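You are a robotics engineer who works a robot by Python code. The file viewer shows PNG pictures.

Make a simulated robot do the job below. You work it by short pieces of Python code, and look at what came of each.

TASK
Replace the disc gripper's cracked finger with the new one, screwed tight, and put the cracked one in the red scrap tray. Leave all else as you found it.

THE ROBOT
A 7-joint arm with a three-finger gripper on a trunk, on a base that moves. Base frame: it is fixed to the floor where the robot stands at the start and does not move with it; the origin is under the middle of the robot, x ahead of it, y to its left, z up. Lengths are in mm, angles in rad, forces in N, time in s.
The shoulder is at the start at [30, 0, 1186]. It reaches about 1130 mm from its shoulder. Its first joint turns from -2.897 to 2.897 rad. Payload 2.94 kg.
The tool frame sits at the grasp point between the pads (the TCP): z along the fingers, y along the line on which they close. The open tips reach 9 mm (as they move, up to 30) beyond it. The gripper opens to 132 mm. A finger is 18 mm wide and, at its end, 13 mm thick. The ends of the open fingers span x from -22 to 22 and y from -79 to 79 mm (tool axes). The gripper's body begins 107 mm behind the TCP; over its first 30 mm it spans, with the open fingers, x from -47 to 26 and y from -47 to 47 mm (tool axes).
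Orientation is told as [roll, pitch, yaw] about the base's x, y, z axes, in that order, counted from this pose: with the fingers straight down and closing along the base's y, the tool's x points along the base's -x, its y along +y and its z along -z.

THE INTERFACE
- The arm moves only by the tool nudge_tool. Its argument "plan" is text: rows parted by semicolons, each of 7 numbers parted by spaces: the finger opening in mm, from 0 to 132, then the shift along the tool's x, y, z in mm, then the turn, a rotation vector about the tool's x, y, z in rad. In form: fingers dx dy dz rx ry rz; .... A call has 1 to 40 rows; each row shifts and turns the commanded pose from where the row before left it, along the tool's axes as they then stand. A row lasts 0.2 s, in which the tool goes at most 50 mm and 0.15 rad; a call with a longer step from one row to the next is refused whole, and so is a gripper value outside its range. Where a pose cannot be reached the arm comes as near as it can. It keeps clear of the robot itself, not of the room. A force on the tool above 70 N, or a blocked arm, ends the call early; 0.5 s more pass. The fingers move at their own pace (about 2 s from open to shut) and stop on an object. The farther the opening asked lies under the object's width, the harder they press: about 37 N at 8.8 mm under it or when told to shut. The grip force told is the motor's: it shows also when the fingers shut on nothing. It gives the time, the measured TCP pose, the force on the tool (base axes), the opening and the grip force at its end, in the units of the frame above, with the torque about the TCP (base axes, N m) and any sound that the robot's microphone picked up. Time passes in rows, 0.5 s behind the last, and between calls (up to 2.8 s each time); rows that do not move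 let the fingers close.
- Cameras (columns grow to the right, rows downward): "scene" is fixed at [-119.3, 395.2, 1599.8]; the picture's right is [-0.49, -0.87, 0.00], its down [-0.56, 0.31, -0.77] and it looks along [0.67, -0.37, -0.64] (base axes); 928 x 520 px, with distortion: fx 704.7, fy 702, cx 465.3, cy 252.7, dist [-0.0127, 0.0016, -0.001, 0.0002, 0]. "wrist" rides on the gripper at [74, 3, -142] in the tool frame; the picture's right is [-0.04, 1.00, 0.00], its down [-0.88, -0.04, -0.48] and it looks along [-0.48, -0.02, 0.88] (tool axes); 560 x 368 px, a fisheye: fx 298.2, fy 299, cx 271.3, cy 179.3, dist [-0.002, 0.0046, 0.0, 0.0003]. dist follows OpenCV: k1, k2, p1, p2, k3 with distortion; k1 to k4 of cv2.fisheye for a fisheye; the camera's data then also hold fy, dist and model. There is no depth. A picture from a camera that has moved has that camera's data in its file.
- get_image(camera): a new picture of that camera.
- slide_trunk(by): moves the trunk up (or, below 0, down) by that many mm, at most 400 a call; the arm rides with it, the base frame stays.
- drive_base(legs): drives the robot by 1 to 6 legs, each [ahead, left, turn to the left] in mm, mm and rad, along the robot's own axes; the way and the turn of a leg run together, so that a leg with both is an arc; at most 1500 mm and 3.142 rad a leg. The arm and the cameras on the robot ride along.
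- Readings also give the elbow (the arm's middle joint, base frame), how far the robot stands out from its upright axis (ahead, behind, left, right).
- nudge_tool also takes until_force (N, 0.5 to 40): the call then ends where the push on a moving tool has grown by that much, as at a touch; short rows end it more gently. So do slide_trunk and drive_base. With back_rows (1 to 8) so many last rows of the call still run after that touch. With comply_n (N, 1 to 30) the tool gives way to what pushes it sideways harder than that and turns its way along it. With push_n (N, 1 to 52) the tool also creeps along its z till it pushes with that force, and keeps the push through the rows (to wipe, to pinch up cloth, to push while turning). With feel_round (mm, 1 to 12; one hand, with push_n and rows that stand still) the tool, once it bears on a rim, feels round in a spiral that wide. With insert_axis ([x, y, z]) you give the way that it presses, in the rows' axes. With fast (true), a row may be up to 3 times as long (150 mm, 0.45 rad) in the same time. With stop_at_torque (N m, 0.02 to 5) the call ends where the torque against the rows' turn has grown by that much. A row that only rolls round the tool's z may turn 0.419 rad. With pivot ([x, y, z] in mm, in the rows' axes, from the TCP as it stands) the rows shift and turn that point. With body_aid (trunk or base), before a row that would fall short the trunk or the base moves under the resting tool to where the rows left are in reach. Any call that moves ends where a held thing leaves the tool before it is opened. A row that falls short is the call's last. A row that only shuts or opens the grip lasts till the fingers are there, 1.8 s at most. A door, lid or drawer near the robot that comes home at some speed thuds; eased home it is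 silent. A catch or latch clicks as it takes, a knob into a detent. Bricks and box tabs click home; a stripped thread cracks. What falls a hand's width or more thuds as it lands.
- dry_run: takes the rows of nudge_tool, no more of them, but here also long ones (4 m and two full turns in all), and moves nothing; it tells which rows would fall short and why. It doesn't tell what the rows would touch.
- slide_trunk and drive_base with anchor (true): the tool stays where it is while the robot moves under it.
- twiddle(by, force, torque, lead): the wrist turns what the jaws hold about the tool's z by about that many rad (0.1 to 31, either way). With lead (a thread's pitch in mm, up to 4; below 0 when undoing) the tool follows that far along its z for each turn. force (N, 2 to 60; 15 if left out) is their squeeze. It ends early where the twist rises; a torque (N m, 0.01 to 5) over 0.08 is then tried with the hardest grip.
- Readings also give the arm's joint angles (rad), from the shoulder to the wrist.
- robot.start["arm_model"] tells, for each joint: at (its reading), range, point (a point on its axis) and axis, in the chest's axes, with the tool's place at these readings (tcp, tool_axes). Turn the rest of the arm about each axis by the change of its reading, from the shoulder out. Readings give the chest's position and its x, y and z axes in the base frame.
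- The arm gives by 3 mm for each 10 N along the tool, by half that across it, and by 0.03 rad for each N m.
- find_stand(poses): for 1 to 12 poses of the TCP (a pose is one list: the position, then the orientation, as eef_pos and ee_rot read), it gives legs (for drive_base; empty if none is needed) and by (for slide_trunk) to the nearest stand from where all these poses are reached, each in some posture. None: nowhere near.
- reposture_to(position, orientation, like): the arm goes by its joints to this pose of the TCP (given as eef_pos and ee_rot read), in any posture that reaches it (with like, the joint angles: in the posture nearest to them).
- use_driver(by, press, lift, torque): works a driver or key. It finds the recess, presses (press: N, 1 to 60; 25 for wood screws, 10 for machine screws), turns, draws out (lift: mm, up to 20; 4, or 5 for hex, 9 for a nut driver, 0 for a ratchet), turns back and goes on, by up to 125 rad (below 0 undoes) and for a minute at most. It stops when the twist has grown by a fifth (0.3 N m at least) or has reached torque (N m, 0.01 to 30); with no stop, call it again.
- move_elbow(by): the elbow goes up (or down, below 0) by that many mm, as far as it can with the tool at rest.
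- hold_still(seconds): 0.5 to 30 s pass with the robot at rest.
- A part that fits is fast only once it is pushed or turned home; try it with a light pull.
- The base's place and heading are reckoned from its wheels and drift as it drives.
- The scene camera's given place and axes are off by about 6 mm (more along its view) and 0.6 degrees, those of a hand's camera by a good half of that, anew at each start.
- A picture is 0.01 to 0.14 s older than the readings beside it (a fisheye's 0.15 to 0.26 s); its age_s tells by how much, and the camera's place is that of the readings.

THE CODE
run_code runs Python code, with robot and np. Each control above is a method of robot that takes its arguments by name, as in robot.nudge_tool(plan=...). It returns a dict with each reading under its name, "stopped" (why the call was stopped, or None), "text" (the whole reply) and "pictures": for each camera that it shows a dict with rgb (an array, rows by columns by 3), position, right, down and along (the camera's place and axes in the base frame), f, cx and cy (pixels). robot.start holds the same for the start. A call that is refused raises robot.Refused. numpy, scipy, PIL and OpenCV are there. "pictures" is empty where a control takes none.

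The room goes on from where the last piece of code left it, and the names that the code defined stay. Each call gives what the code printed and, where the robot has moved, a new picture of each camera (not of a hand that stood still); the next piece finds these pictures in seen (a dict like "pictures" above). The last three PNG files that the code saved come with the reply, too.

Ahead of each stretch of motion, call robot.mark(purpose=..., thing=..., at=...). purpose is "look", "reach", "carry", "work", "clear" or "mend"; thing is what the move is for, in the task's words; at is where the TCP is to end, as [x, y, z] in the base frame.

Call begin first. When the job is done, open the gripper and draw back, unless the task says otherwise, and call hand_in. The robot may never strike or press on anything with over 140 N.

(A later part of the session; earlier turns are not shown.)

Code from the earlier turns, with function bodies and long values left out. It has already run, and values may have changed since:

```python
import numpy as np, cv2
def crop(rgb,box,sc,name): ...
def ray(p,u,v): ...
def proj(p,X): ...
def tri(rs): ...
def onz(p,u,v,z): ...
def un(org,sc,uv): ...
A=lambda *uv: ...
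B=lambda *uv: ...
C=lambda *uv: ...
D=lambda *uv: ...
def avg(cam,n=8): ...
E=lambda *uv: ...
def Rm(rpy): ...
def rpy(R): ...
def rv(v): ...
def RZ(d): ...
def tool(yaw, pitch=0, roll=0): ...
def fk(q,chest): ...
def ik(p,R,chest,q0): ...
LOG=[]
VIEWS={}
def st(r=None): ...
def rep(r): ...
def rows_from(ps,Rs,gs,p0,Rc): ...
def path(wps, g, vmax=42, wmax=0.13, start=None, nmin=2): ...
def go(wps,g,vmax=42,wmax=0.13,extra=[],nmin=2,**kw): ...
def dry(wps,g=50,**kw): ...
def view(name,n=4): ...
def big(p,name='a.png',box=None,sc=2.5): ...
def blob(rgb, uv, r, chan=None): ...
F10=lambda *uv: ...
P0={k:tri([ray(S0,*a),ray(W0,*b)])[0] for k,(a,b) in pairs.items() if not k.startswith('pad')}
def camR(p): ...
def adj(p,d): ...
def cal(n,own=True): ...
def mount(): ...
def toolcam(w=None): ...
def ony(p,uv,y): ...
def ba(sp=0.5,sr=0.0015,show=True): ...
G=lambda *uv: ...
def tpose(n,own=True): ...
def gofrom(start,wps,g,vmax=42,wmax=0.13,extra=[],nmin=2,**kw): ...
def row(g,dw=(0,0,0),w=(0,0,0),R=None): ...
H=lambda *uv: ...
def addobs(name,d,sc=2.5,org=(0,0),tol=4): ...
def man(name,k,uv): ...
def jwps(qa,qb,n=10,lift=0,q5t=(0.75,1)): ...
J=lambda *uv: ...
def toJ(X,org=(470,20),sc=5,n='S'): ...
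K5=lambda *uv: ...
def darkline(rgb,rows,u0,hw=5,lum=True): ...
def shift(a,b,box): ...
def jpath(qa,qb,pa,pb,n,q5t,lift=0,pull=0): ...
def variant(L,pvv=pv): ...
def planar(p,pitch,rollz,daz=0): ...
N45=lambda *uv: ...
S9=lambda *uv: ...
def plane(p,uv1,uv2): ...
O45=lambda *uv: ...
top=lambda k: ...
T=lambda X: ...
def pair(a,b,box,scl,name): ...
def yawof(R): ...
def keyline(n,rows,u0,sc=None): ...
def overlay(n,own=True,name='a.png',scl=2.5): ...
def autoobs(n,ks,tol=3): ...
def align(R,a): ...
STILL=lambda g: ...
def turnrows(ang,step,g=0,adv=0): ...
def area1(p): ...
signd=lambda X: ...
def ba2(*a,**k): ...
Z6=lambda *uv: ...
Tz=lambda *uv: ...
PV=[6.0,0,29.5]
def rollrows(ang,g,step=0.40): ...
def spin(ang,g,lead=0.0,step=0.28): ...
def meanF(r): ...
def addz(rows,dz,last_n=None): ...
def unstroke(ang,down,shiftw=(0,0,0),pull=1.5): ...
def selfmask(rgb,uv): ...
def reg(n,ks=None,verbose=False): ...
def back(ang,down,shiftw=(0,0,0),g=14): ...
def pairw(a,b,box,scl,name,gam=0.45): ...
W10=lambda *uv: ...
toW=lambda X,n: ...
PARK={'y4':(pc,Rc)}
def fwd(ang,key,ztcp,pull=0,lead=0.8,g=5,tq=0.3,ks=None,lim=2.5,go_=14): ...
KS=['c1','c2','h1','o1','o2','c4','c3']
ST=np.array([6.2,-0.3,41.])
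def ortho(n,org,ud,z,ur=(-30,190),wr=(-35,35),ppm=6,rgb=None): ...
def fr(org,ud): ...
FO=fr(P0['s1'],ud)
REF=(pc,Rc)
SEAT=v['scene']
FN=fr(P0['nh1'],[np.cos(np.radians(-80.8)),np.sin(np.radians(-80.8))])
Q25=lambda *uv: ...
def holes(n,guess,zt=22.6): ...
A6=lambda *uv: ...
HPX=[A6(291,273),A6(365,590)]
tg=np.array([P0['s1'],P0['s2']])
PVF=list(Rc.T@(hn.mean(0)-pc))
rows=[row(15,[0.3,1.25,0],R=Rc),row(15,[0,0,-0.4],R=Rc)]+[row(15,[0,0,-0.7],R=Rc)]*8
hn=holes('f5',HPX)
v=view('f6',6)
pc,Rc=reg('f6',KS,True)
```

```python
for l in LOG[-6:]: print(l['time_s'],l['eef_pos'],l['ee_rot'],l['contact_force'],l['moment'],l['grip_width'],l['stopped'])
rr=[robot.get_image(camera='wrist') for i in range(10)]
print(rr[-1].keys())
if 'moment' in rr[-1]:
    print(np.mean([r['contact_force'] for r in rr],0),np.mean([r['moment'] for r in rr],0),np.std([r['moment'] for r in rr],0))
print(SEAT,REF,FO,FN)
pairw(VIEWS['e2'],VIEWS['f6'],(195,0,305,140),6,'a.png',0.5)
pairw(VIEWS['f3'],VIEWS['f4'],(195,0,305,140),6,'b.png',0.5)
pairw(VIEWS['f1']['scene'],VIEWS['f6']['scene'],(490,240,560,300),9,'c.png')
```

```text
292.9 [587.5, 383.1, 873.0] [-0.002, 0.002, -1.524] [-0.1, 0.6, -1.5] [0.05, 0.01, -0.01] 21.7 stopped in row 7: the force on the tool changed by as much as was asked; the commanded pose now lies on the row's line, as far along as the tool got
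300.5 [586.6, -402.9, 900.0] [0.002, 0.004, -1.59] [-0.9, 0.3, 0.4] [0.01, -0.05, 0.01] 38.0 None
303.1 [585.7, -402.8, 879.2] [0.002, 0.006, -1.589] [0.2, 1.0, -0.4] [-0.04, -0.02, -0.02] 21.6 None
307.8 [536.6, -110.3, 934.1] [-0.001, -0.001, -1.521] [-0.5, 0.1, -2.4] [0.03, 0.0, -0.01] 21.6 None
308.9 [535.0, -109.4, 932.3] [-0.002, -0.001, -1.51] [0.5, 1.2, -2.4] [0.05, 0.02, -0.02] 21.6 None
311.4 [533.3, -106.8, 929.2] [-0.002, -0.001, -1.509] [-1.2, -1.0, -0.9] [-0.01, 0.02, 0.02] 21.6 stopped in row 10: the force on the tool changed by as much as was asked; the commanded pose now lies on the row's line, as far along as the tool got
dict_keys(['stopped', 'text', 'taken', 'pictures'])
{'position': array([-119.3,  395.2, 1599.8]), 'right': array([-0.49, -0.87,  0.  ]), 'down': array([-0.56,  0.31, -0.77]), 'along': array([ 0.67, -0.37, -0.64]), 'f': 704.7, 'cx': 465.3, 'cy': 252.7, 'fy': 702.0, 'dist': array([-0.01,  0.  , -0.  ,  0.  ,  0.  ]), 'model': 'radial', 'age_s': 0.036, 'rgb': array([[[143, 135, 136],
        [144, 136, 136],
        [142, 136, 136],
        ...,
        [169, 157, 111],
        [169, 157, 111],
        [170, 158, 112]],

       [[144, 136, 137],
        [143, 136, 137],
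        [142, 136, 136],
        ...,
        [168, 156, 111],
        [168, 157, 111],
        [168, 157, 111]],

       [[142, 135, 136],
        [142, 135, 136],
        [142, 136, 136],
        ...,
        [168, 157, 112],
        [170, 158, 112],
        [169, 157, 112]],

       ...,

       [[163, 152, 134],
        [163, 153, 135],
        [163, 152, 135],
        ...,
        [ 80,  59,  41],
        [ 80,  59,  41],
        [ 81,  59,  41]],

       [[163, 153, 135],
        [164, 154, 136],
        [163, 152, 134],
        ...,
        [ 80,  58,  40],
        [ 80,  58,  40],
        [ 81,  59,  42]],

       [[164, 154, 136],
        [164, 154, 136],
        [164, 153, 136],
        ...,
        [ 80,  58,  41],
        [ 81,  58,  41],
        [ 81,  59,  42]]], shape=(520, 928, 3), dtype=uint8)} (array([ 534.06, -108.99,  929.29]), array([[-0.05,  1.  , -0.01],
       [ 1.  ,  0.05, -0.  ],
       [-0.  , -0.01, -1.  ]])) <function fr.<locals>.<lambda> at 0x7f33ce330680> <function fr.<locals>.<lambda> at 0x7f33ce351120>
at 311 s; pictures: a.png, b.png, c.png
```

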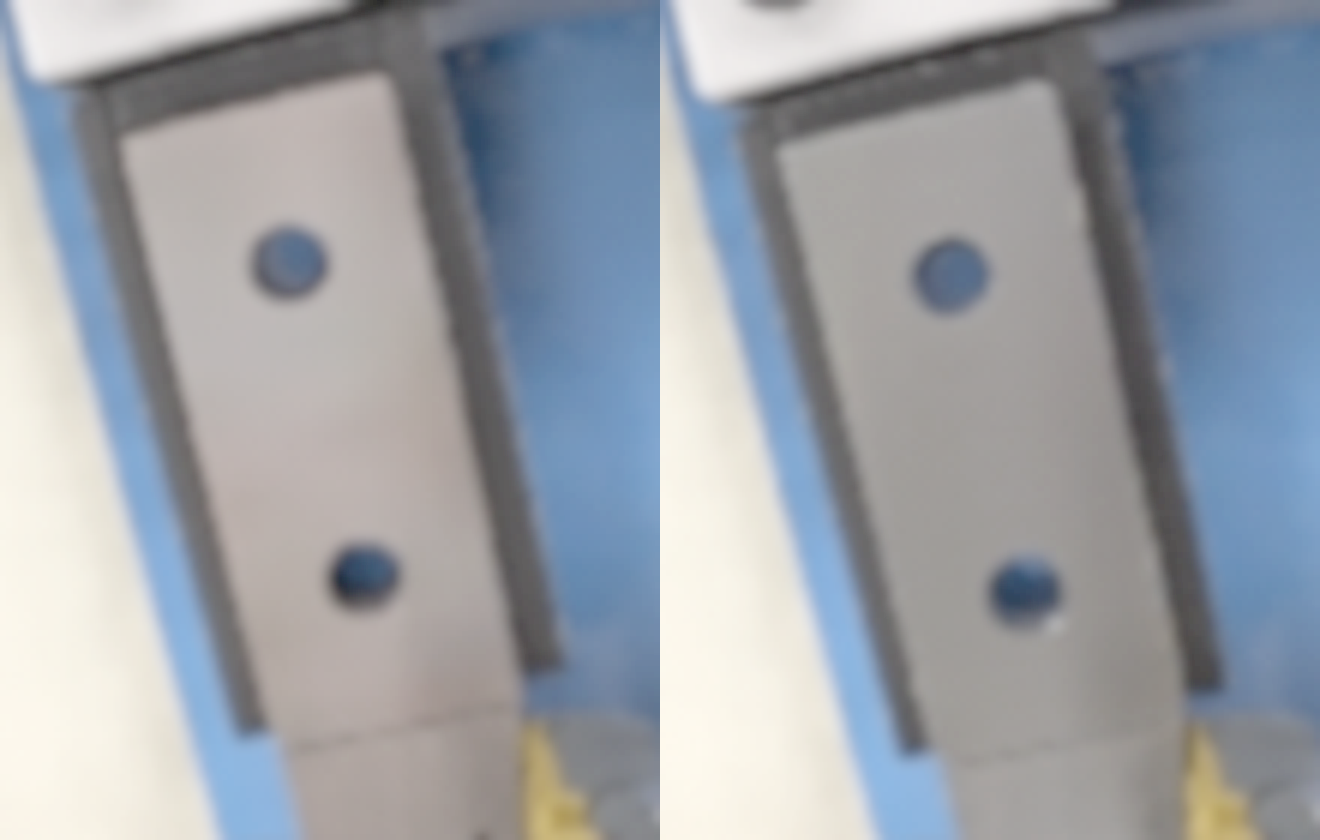

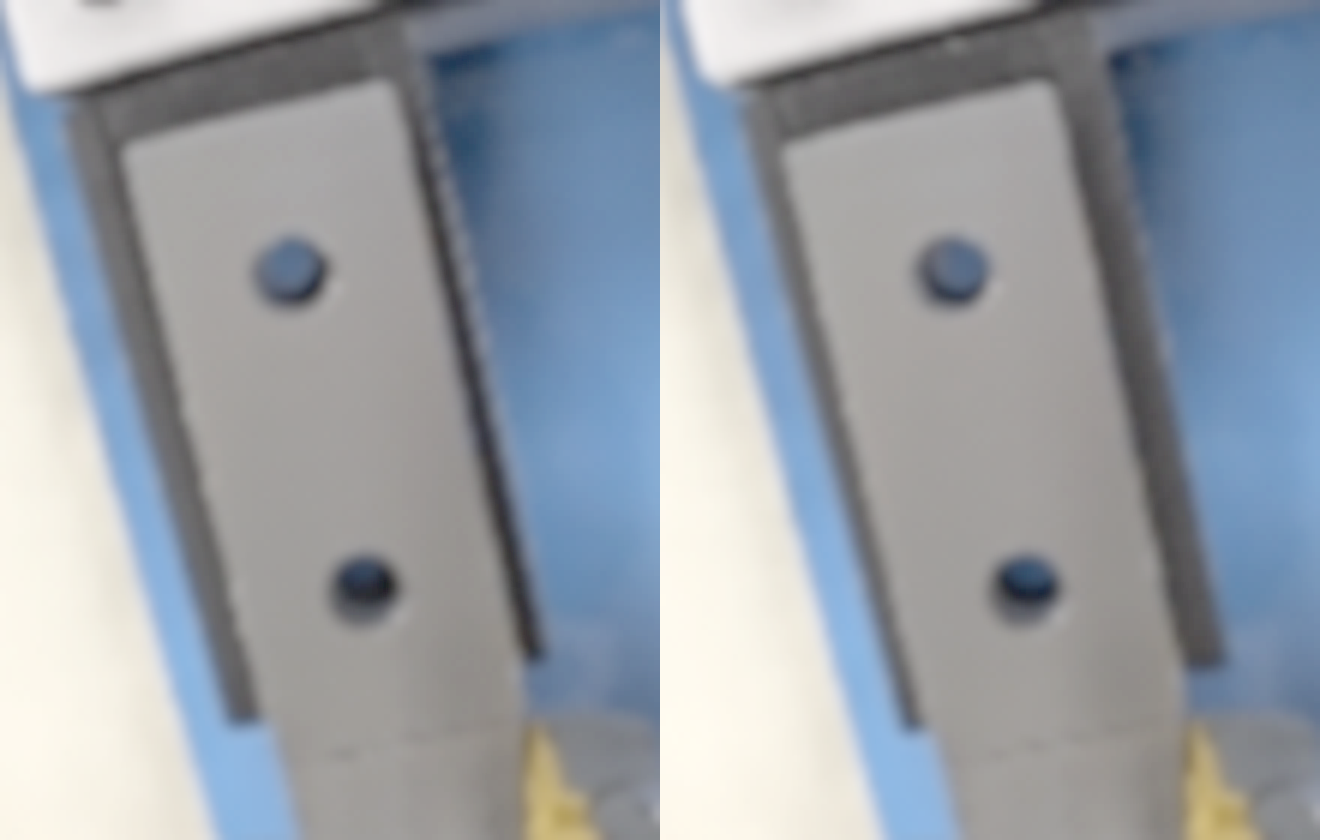

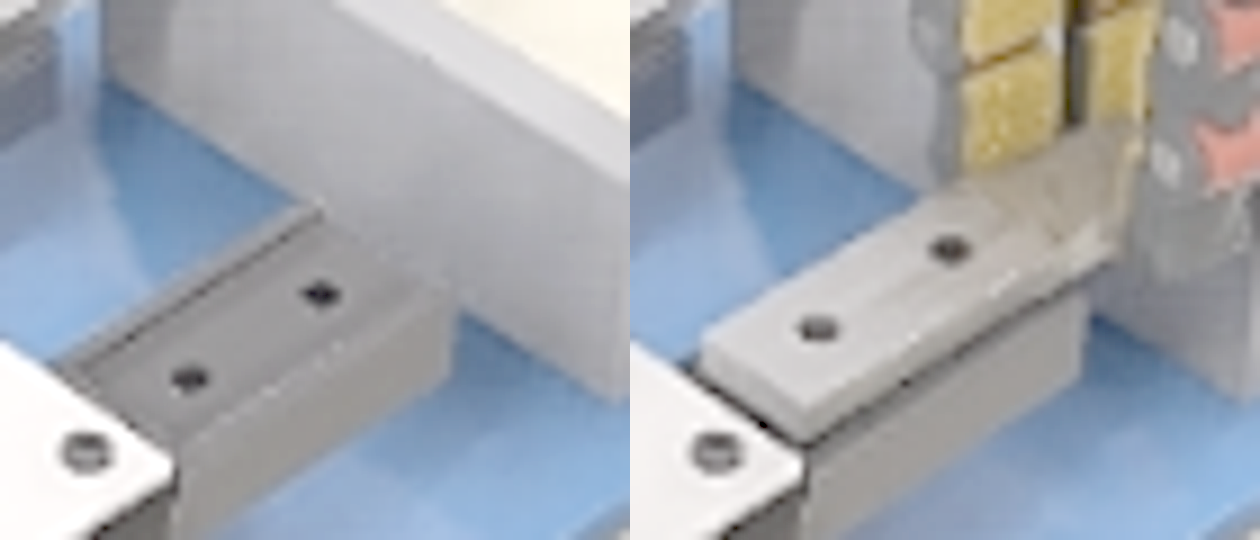

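```python
p,R=st()
piv=R.T@(np.array([543,-134,899.])-pc)
w=np.array([0.973,0.2316,0])*-0.02
robot.mark(purpose='carry',thing='new finger',at=[534.3,-107.5,928.5])
rows=[row(15,(0.2,-0.4,0),w*0.1),row(15,(0.1,-0.3,0),w*0.2)]+[row(15,(0,0,-0.1),w*0.175)]*4+STILL(15)*3
r=rep(robot.nudge_tool(plan=';'.join(rows),pivot=list(piv),until_force=7))
v=view('f7',6);pc,Rc=reg('f7',KS,True);print(pc,rpy(Rc))
pairw(VIEWS['e2']['scene'],v['scene'],(490,220,600,300),6,'a.png')
pairw(VIEWS['e2'],v,(195,0,305,140),6,'b.png',0.5)
```

```text
t 313.3 pos [532.8, -106.9, 928.7] rot [0.0, -0.026, -1.511] F [1.2, -0.9, 1.2] M [-0.04, -0.05, 0.0] w 21.6 gf 21.5 stop None
   | mean force: [0.58, -0.68, 1.14]
   | joints allow a turn about the tool's z of: [1.396, -4.538]
f7 ['h1', 'o1', 'o2'] rms 0.11 [ 1.21 -0.82  0.29] [0.78 0.48 1.32]
[ 533.45 -106.93  928.34] [ 0.   -0.03 -1.51]
at 313 s; pictures: scene, wrist, a.png, b.png
```

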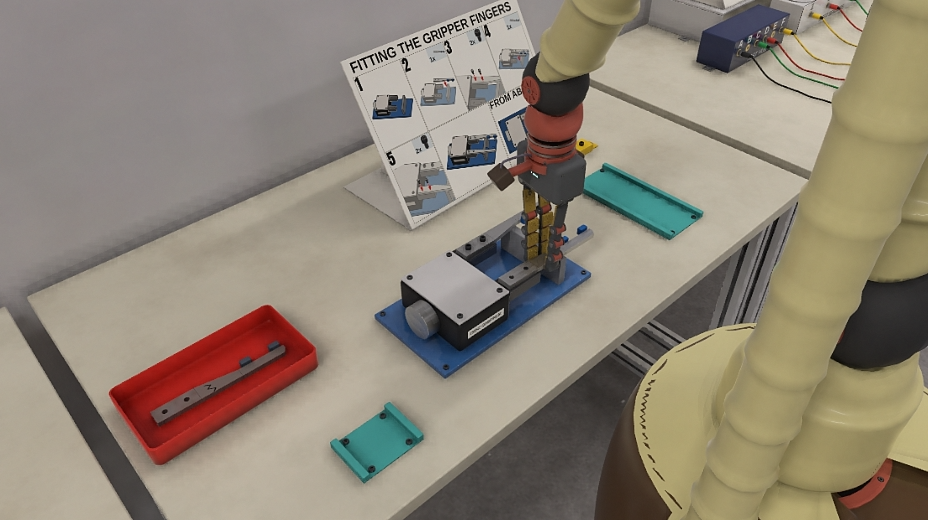

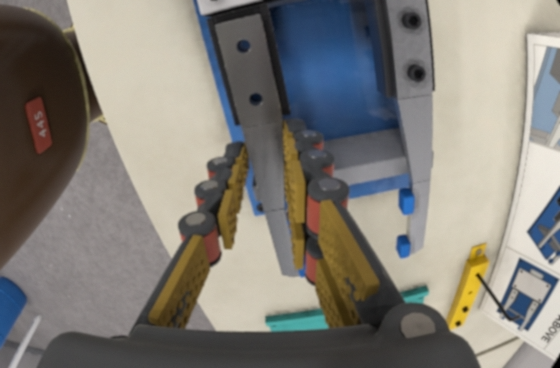

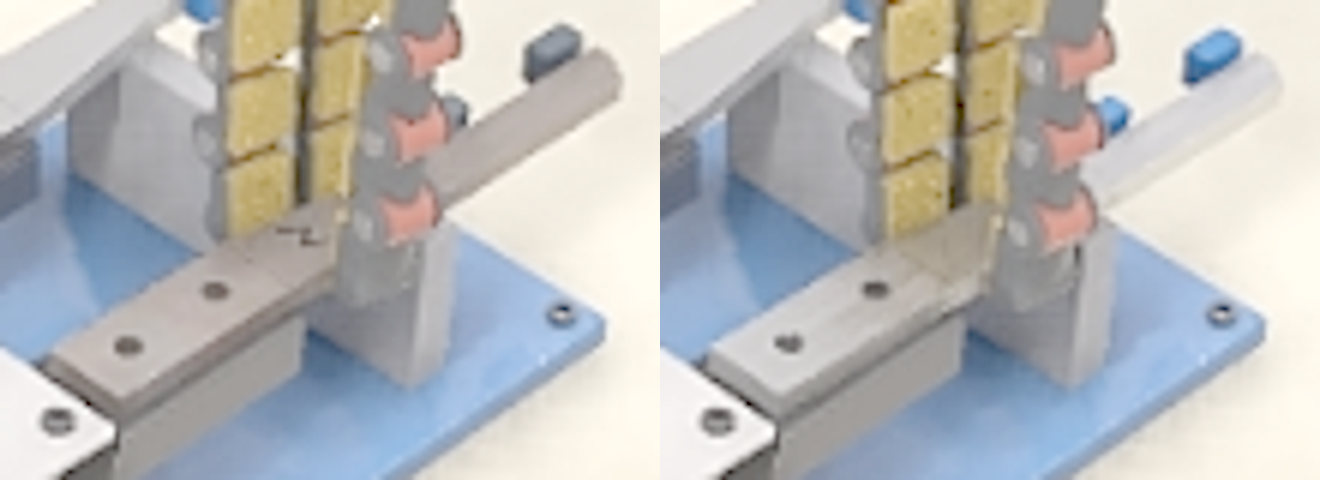

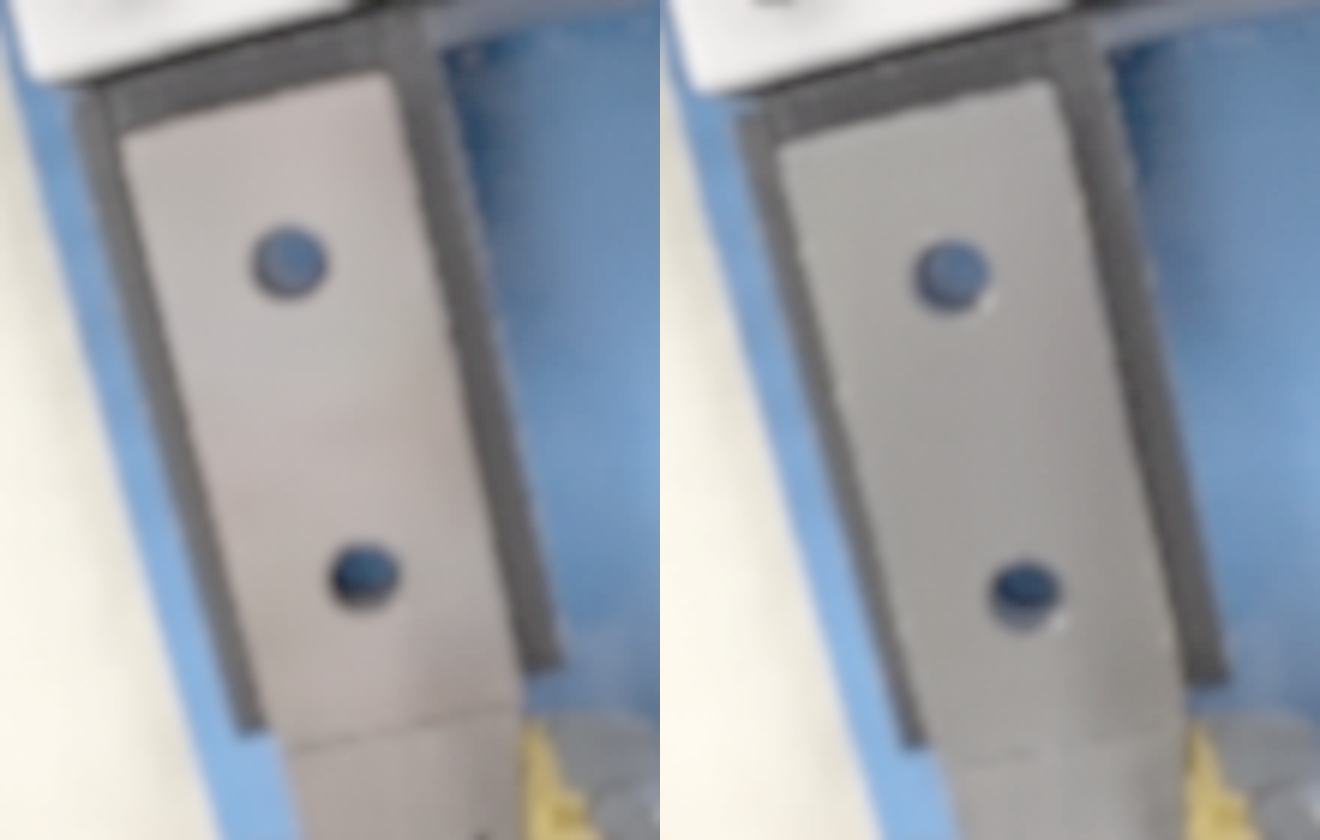

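```python
def sblob(p,uv,r=2.2):
    return blob(p['rgb'],np.array(uv,float),r)
for nm in ['e2','f6','f7']:
    reg(nm,KS);c_=cal(nm)
    out=[]
    for uv in [(243.2,44.5),(255.6,97.3)]:
        b=blob(VIEWS[nm]['rgb'],np.array(uv),6.3);out.append((b,onz(c_,*b,907) if b is not None else None))
    print(nm,out)
    s_=VIEWS[nm]['scene']
    print('   scene',[sblob(s_,uv) for uv in [(511,277),(525.5,268),(499.5,290),(583,272)]])
```

```text
e2 [(array([242.63,  43.6 ]), array([520.91, -41.59, 907.  ])), (array([255.06,  95.86]), array([527.47, -70.82, 907.  ]))]
   scene [array([510.89, 277.21]), array([525.42, 268.01]), array([499.2 , 289.82]), array([583.04, 272.1 ])]
f6 [(array([242.61,  45.43]), array([520.91, -41.43, 907.  ])), (array([255.01,  98.9 ]), array([527.76, -71.16, 907.  ]))]
   scene [array([510.45, 276.11]), array([525.13, 267.3 ]), array([499.21, 289.82]), array([583.04, 272.11])]
f7 [(array([242.19,  46.17]), array([520.87, -41.53, 907.  ])), (array([255.15,  98.57]), array([527.62, -70.46, 907.  ]))]
   scene [array([511.04, 276.83]), array([525.54, 267.88]), array([499.2 , 289.81]), array([583.04, 272.1 ])]
at 313 s; pictures: none, as the robot has not moved
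```

```python
for k in PARK: print(k,PARK[k][0],rpy(PARK[k][1]) if len(PARK[k])>1 else None)
print(P0['y3'],P0['y4'],ST,PV)
for l in LOG:
    if 800<l['eef_pos'][0]<860 and l['eef_pos'][1]<-340: print(l['time_s'],l['eef_pos'],l['ee_rot'],l['contact_force'],l['grip_width'],(l['stopped'] or '')[:30])
```

```text
y4 [ 845.07 -408.21  884.2 ] [ 0.   -0.   -0.17]
y3 [ 836.5  -368.58  886.67] [-0.   -0.   -0.17]
[ 829.84 -368.42  855.48] [ 838.69 -407.13  855.63] [ 6.2 -0.3 41. ] [6.0, 0, 29.5]
213.1 [846.3, -409.9, 900.5] [0.001, -0.001, -0.175] [-0.1, 0.3, -0.7] 9.3 
214.9 [845.7, -407.7, 895.5] [0.001, 0.001, -0.175] [1.0, 0.3, 0.4] 9.3 stopped in row 7: the force on
216.1 [846.1, -410.7, 895.9] [0.001, -0.001, -0.175] [-0.4, -0.1, 0.3] 9.3 
219.6 [847.3, -409.3, 882.7] [0.001, -0.001, -0.175] [0.5, 0.9, 0.4] 9.3 stopped in row 13: the force o
275.6 [837.3, -370.0, 900.1] [-0.001, -0.004, -0.176] [-0.1, 0.3, -0.1] 8.4 
278.8 [837.1, -370.8, 885.1] [-0.001, -0.004, -0.176] [0.8, -0.9, -0.3] 8.4 stopped in row 13: the force o
at 313 s; pictures: none, as the robot has not moved
```

```python
p,R=st()
robot.mark(purpose='clear',thing='new finger',at=[533,-107,965])
r=rep(robot.nudge_tool(plan=';'.join(['36 0 0 0 0 0 0']+[row(36,(0,0,z)) for z in (2,5,10,16)])))
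p,R=st()
R3=tool(-10)
robot.mark(purpose='reach',thing='screw',at=[837,-370,898])
r=go([((560,-140,990),tool(-80)),((700,-300,990),tool(-45)),((820,-373,945),tool(-13)),((837,-370.5,912),R3)],(36,16,0.3),extra=[row(16,(0,0,-z),R=R3) for z in (5,4,3,2)]+STILL(16)*2)
v=view('g1',5);pc,Rc=reg('g1',['y2','r3'],True);print(pc,rpy(Rc))
pairw(VIEWS['e1']['scene'],v['scene'],(490,220,600,300),6,'a.png')
big(v,'b.png',(215,90,335,180),10)
```

```text
t 315.4 pos [534.1, -107.0, 960.5] rot [0.002, -0.024, -1.511] F [-0.9, 0.0, 0.8] M [-0.02, 0.01, -0.01] w 35.8 gf 0.0 stop None
   | joints allow a turn about the tool's z of: [1.396, -4.538]
t 320.3 pos [836.4, -370.8, 899.0] rot [-0.003, 0.003, -0.18] F [-0.6, 1.0, 0.7] M [-0.05, 0.0, -0.02] w 15.9 gf 0.1 stop None
   | mean force: [0.0, 0.17, 0.16]
   | joints allow a turn about the tool's z of: [3.142, -2.793]
g1 ['y2', 'r3'] rms 0.06 [ 0.67 -0.67  0.53] [ 0.52  1.55 -0.69]
[ 836.61 -370.52  898.04] [-0.    0.   -0.18]
at 320 s; pictures: scene, wrist, a.png, b.png
```

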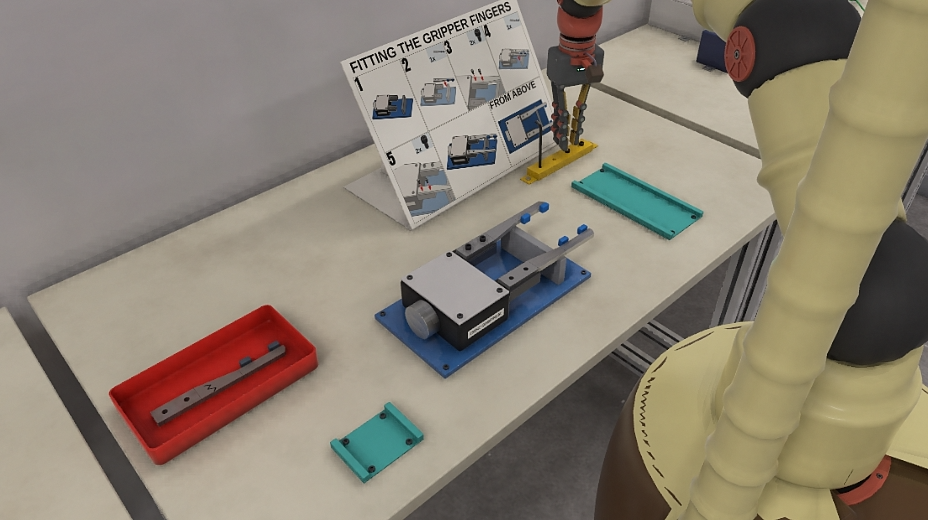

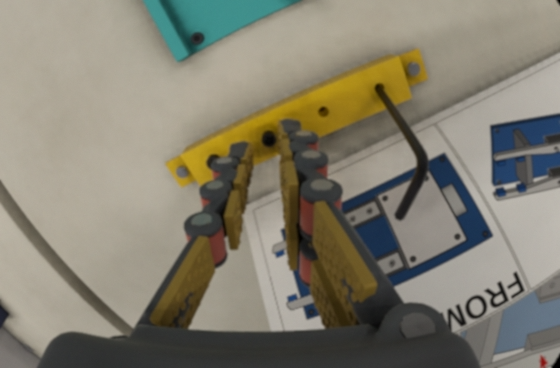

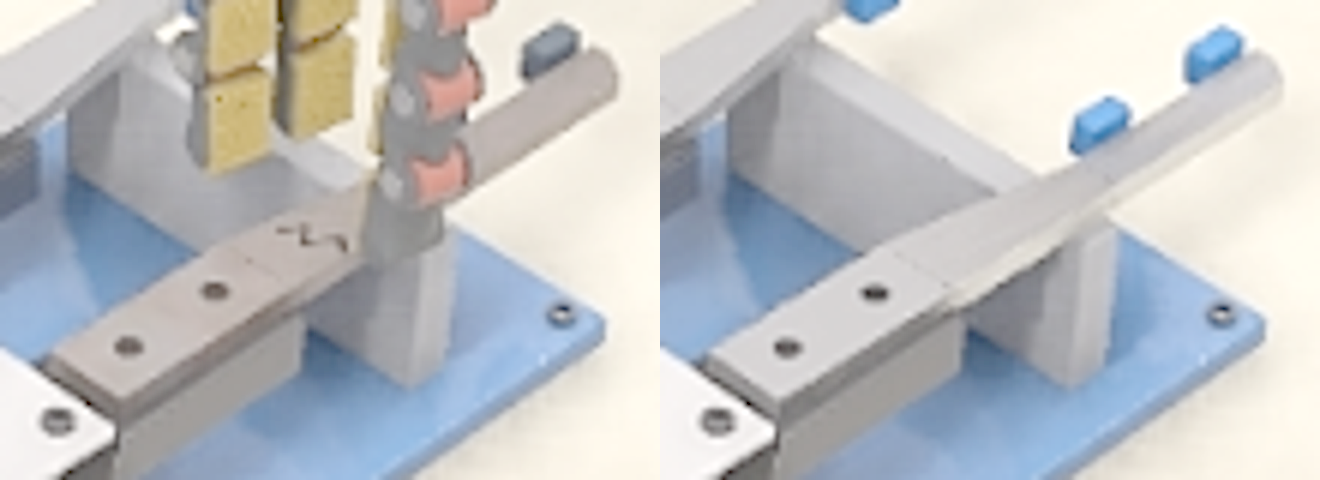

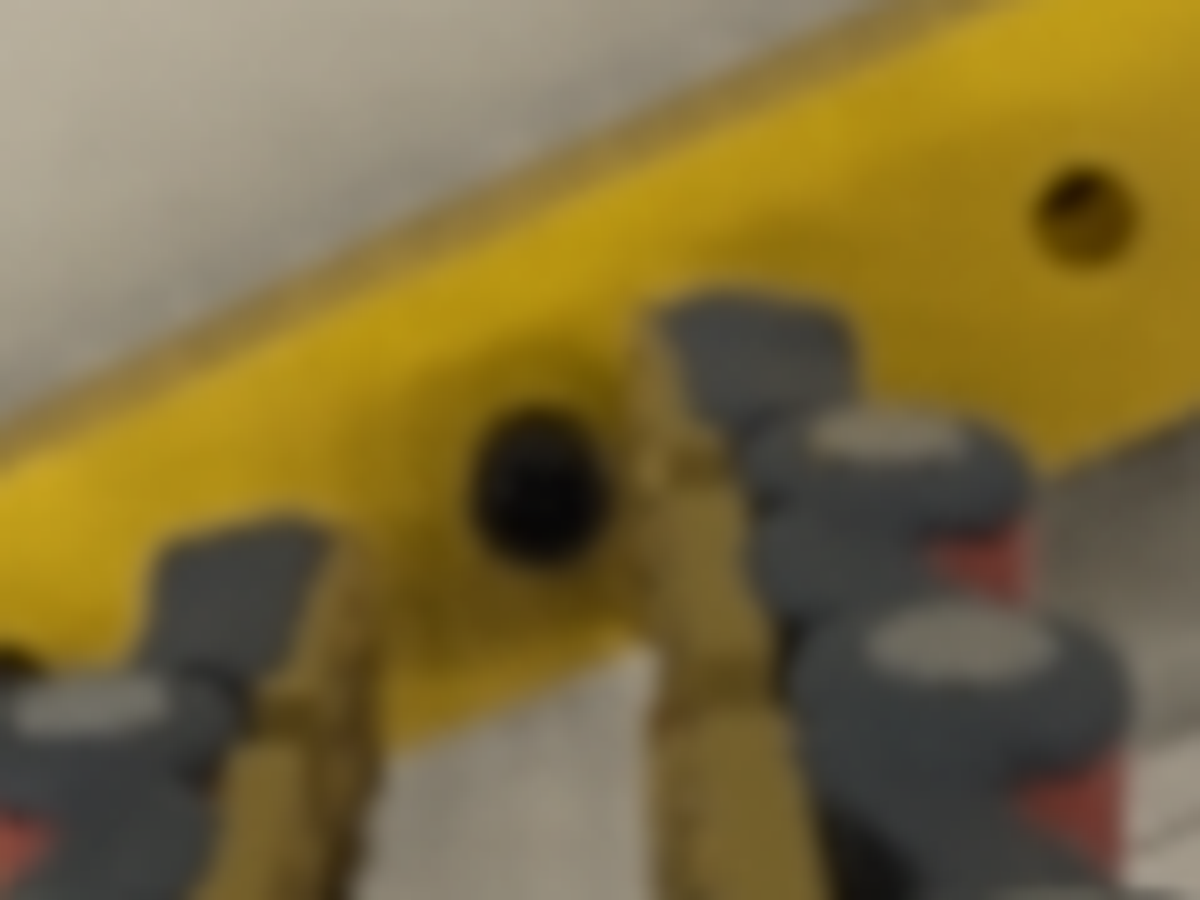

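```python
b=blob(v['rgb'],np.array([268.6,138.3]),7);Xs=onz(cal('g1'),*b,858.0);print(b,Xs,Rc.T@(Xs-pc))
Xs2=np.r_[(Xs[:2]*2+P0['y3'][:2])/3,856.2]
d=Xs2-(pc+Rc@np.array([6.2,-0.2,29.5]));print(d)
robot.mark(purpose='reach',thing='screw',at=list((st()[0]+d).round(1)))
rows=[row(16,(d[0]*.6,d[1]*.6,-1.5)),row(16,(d[0]*.4,d[1]*.4,-2.5))]+[row(16,(0,0,(d[2]+4)*w)) for w in (.3,.3,.2,.12,.08)]+STILL(16)*2
r=rep(robot.nudge_tool(plan=';'.join(rows),until_force=4))
v=view('g2',5);pc,Rc=reg('g2',['y2','r3'],True);print(pc,rpy(Rc))
b=blob(v['rgb'],np.array([266,143.]),7);print(b)
if b is not None: Xs=onz(cal('g2'),*b,858.0);print(Xs,Rc.T@(Xs-pc))
big(v,'b.png',(215,90,335,180),10)
```

```text
[268.84 139.07] [ 831.29 -367.45  858.  ] [ 5.65  2.09 40.06]
[  0.43   1.84 -12.36]
t 322.2 pos [837.7, -370.2, 886.7] rot [-0.003, 0.003, -0.18] F [0.1, -0.1, 0.7] M [-0.01, -0.03, 0.01] w 15.9 gf 0.1 stop None
   | mean force: [0.17, -0.35, -0.41]
   | joints allow a turn about the tool's z of: [3.142, -2.793]
g2 ['y2', 'r3'] rms 0.09 [ 1.12  0.43 -0.63] [-0.38  2.15 -2.43]
[ 836.56 -368.59  886.24] [-0.    0.   -0.18]
[265.   147.02]
[ 831.43 -367.82  858.  ] [ 5.04 -0.14 28.26]
at 322 s; pictures: scene, wrist, b.png
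```

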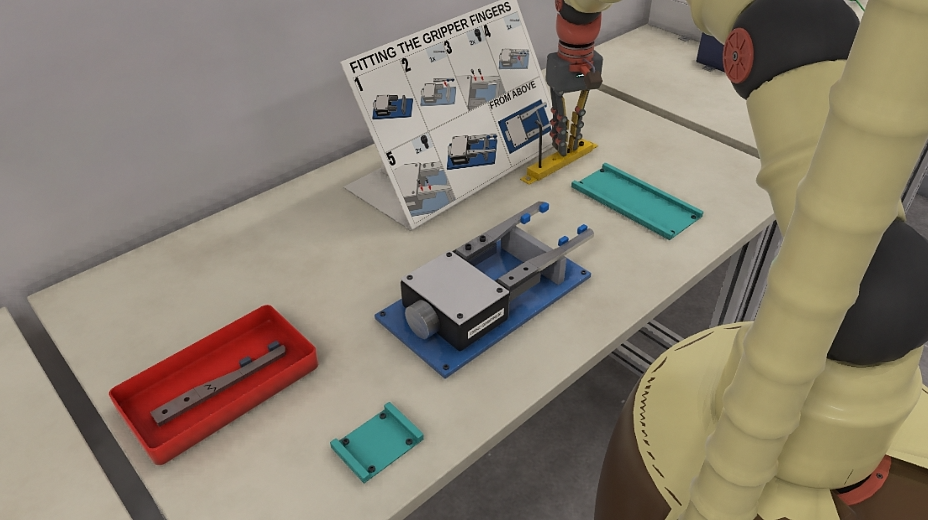

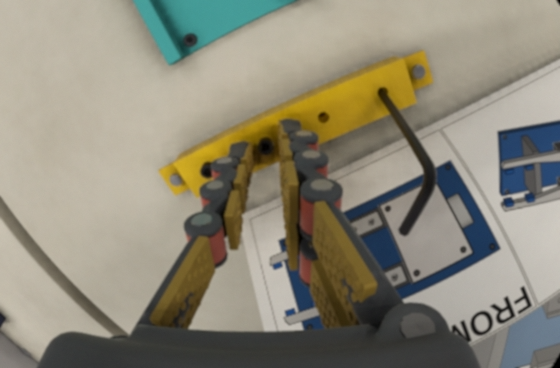

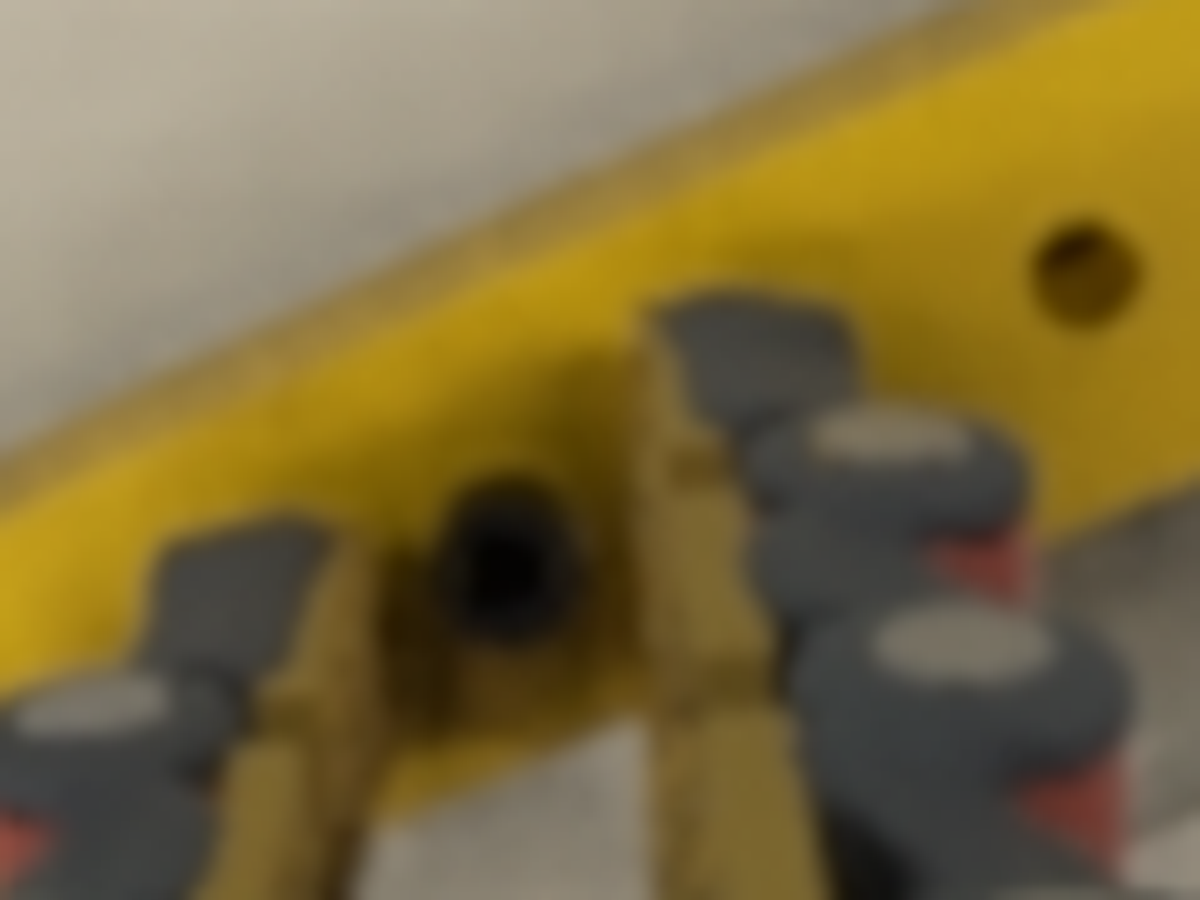

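```python
r=rep(robot.nudge_tool(plan=';'.join([row(5,(0,0,0))]+STILL(5)*2)))
v=view('g3',4)
robot.mark(purpose='carry',thing='screw',at=[837,-370,912])
r=rep(robot.nudge_tool(plan=';'.join([row(5,(0,0,z)) for z in (1,2,3,4,5,6,5)]+STILL(5))))
v2=view('g4',4)
pairw(v,v2,(235,110,300,180),10,'a.png',0.7)
pairw(VIEWS['c3v'],VIEWS['c4v'],(235,110,300,180),10,'b.png',0.7)
```

```text
t 323.6 pos [837.3, -370.3, 886.6] rot [-0.001, 0.003, -0.18] F [0.5, 0.3, 0.9] M [-0.02, -0.01, 0.01] w 8.9 gf 13.9 stop None
   | mean force: [-0.19, -0.06, -0.33]
   | joints allow a turn about the tool's z of: [3.142, -2.793]
t 325.5 pos [837.6, -369.2, 911.5] rot [-0.001, 0.003, -0.18] F [-0.6, -0.5, -0.3] M [0.03, 0.02, 0.0] w 8.9 gf 13.5 stop None
   | joints allow a turn about the tool's z of: [3.142, -2.793]
at 326 s; pictures: scene, wrist, a.png, b.png
```

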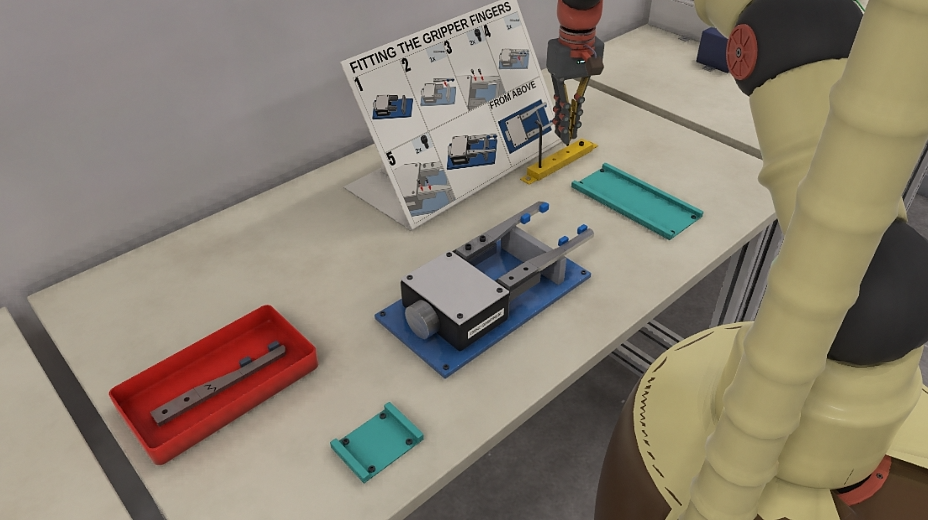

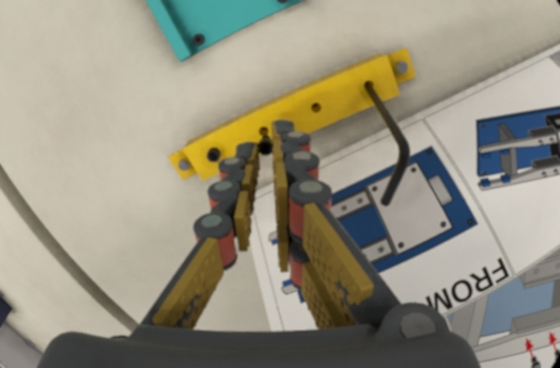

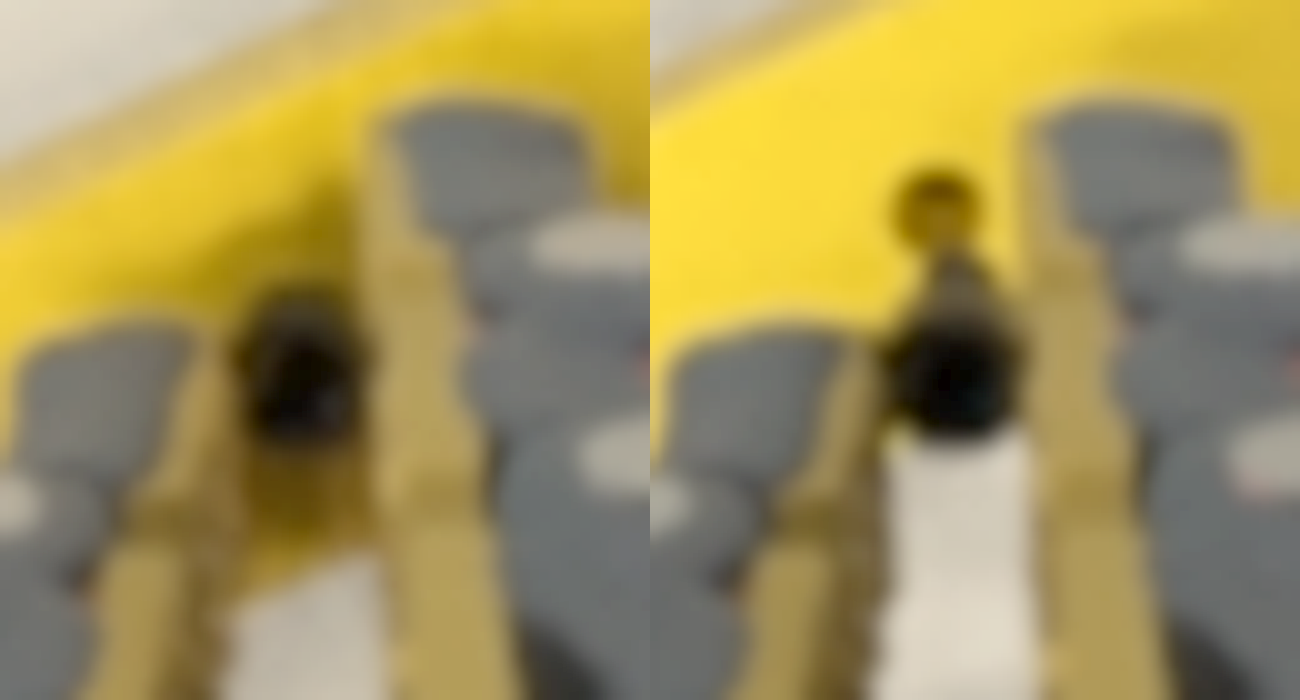

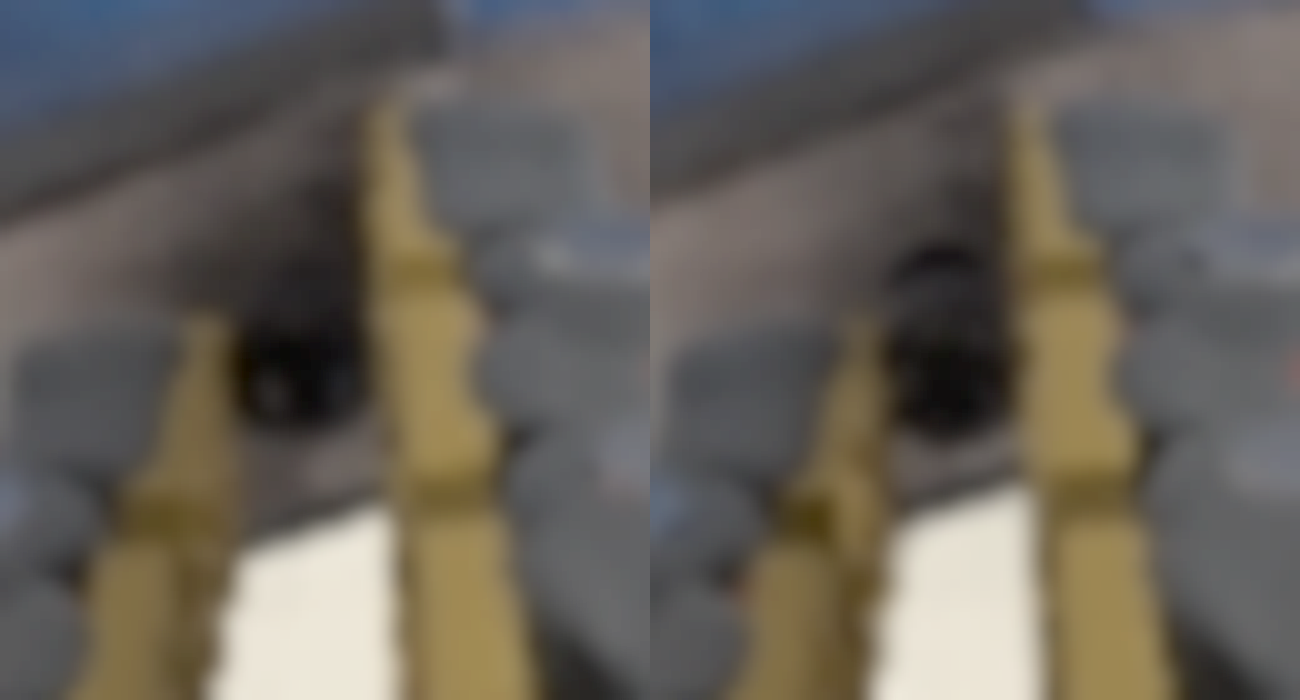

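```python
tc=toolcam()
def tz(u,v,z):
    o,d=ray(tc,u,v);return o+d*(z-o[2])/d[2]
for nm in ['g4']:
    g=VIEWS[nm]['rgb'].astype(float).mean(2)
    np.set_printoptions(linewidth=200)
    print(np.arange(256,276))
    for y in range(126,158): print(y,g[y,256:276].astype(int))
print(tz(265,154,25.7),tz(265.3,134,42.7),tz(265.3,134,41))
pairw(VIEWS['d1'],VIEWS['g4'],(235,110,300,180),10,'a.png',0.7)
for l in LOG:
    if 500<l['eef_pos'][0]<545 and l['eef_pos'][2]<965 and l['time_s']<280: print(l['time_s'],l['eef_pos'],l['ee_rot'],l['contact_force'],l['grip_width'],(l['stopped'] or '')[:30])
```

```text
[256 257 258 259 260 261 262 263 264 265 266 267 268 269 270 271 272 273 274 275]
126 [126 128 128 124 117 106  97  92  91  95 103 111 116 119 115 104  95  93  90  83]
127 [127 127 124 114  97  79  64  58  58  65  81  98 111 119 116 104  94  93  90  84]
128 [126 125 118 101  75  54  41  35  35  42  56  79 102 116 116 103  93  91  90  86]
129 [125 122 111  88  61  45  35  32  32  35  46  67  94 113 116 104  93  90  90  86]
130 [124 119 105  80  57  46  42  41  41  42  48  64  90 111 116 104  94  91  90  86]
131 [123 117 102  77  55  47  46  48  49  48  51  66  90 111 116 105  95  92  90  87]
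132 [124 118 105  78  57  47  46  49  50  50  55  71  94 113 116 107  94  91  91  89]
133 [122 121 111  89  64  51  48  48  49  50  58  78 102 117 118 107  95  90  90  90]
134 [121 121 117 101  82  65  54  49  47  48  58  79 102 117 120 109  96  91  90  90]
135 [119 119 118 112 100  85  65  49  41  40  49  67  90 108 115 109  96  88  87  86]
136 [117 117 119 119 113  97  71  46  35  35  39  49  67  91 106 105  95  85  82  81]
137 [118 117 119 119 115  98  69  43  35  36  36  38  51  74  94 100  93  84  78  77]
138 [118 119 119 118 109  91  65  45  40  40  41  41  47  65  83  92  89  82  78  77]
139 [120 120 117 109  96  78  57  45  41  41  42  42  47  57  70  79  82  81  81  81]
140 [120 119 112  97  79  62  48  40  37  36  37  39  43  50  59  69  75  80  83  85]
141 [113 111 101  82  62  45  37  31  29  28  28  30  35  42  52  63  72  81  85  88]
142 [94 91 82 64 44 29 22 19 18 18 18 21 24 33 44 56 66 77 86 88]
143 [72 65 57 42 26 14 10  9  9 11 11 13 16 22 32 45 58 72 85 90]
144 [59 47 35 24 13  8  7  5  4  4  4  6  9 14 22 33 49 68 85 90]
145 [57 40 22 12  7  7  6  3  3  2  2  3  5 11 16 27 45 67 84 90]
146 [59 41 21 10  8  8  6  3  1  1  1  1  3  9 16 27 46 68 85 90]
147 [61 44 26 14  9  8  4  1  0  1  0  1  4  9 16 30 51 73 87 90]
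148 [62 46 29 16 10  7  3  1  0  1  1  2  5 10 18 34 57 78 89 90]
149 [59 45 29 16  9  7  3  2  1  1  2  5  7 12 18 35 60 81 89 90]
150 [57 42 27 15  8  4  2  2  1  2  2  5  9 12 18 36 60 79 88 89]
151 [55 40 27 22 17  8  3  2  2  2  3  4  8 13 25 43 62 78 86 89]
152 [53 40 37 43 39 25 10  5  5  4  4  5 12 27 48 65 75 80 85 87]
153 [50 43 53 71 70 50 31 23 21 20 21 24 34 56 79 94 93 85 85 88]
154 [ 45  44  66  92  95  80  64  57  54  54  56  62  74  92 113 120 109  93  87  89]
155 [ 41  42  70 100 111 107  98  94  91  92  96 102 112 126 137 137 121 102  93  90]
156 [ 40  42  66  99 119 122 120 119 118 120 124 128 134 142 147 142 126 107  96  90]
157 [ 42  43  64  97 120 129 131 131 132 135 138 139 142 145 147 141 126 109  96  87]
[ 1.53 -0.26 25.7 ] [ 8.27 -0.12 42.7 ] [ 8.88 -0.06 41.  ]
149.7 [521.5, -38.6, 952.2] [-0.004, 0.002, -0.526] [-0.1, 0.4, -0.4] 20.2 
150.8 [526.2, -47.6, 938.3] [-0.009, 0.0, -0.781] [-0.8, -0.5, 0.2] 14.8 
152.2 [526.1, -45.6, 938.8] [-0.001, -0.003, -0.781] [-1.5, 4.5, -0.8] 8.4 
156.3 [516.9, -40.8, 938.6] [0.002, -0.003, 3.062] [0.0, 2.0, 1.9] 8.4 
226.3 [524.3, -72.9, 946.8] [0.0, -0.007, -2.744] [-0.6, 0.2, -0.4] 16.1 
256.8 [522.2, -70.3, 942.1] [0.0, -0.006, 3.037] [-2.4, 0.0, 1.3] 9.8 stopped in row 3: the force on
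at 326 s; pictures: a.png
```

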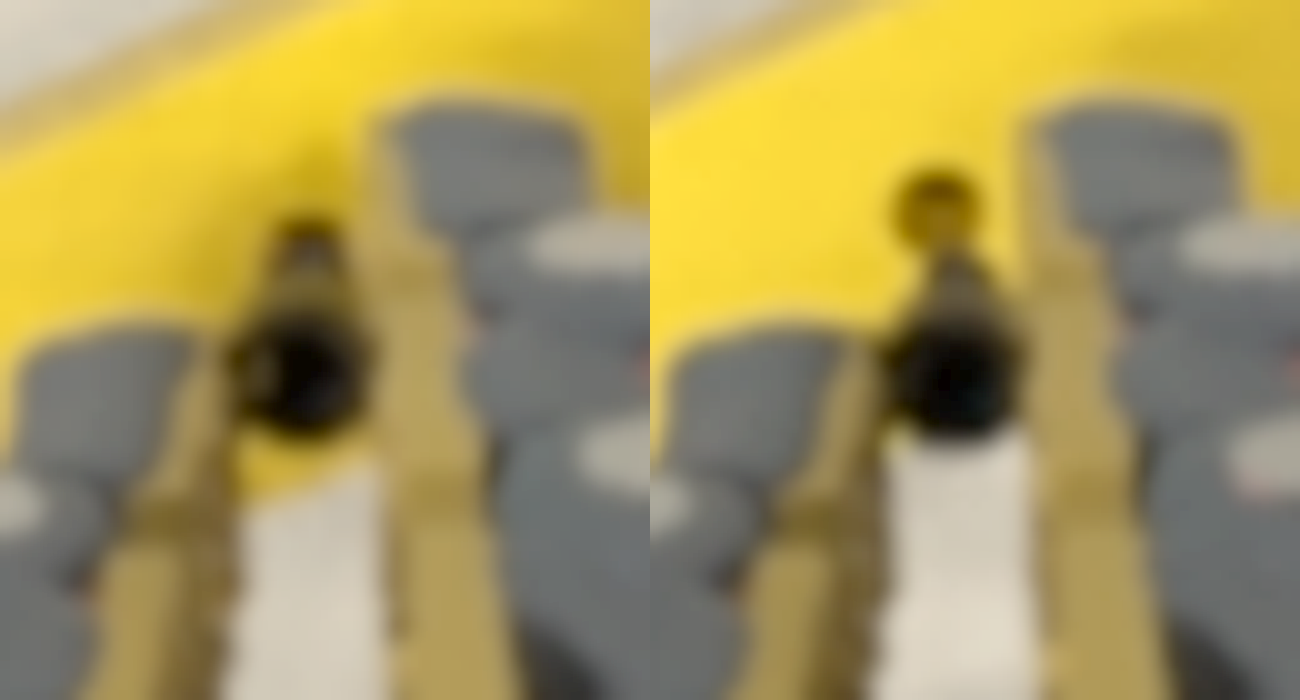

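```python
ST=np.array([5.8,-0.1,42.7])
Rt=tool(170);pt=np.r_[P0['s2'][:2],909.5]-Rt@ST;print(pt)
wps=[((818,-372,950),tool(2)),((700,-290,985),tool(70)),((555,-110,985),tool(150)),(pt+(0,0,13),Rt)]
rows=path(wps,5,42,0.13)+[row(5,(0,0,-z),R=Rt) for z in (5,4,2.5,1.5)]+STILL(5)*2
t=robot.dry_run(plan=';'.join(rows))['text'];print(len(rows),t)
if len(rows)<=40 and 'short' not in t.split('\n')[0].replace('no row falls short',''):
    pass
```

```text
[522.13 -69.88 952.2 ]
33 every row is in reach
at 326 s; pictures: scene, wrist
```

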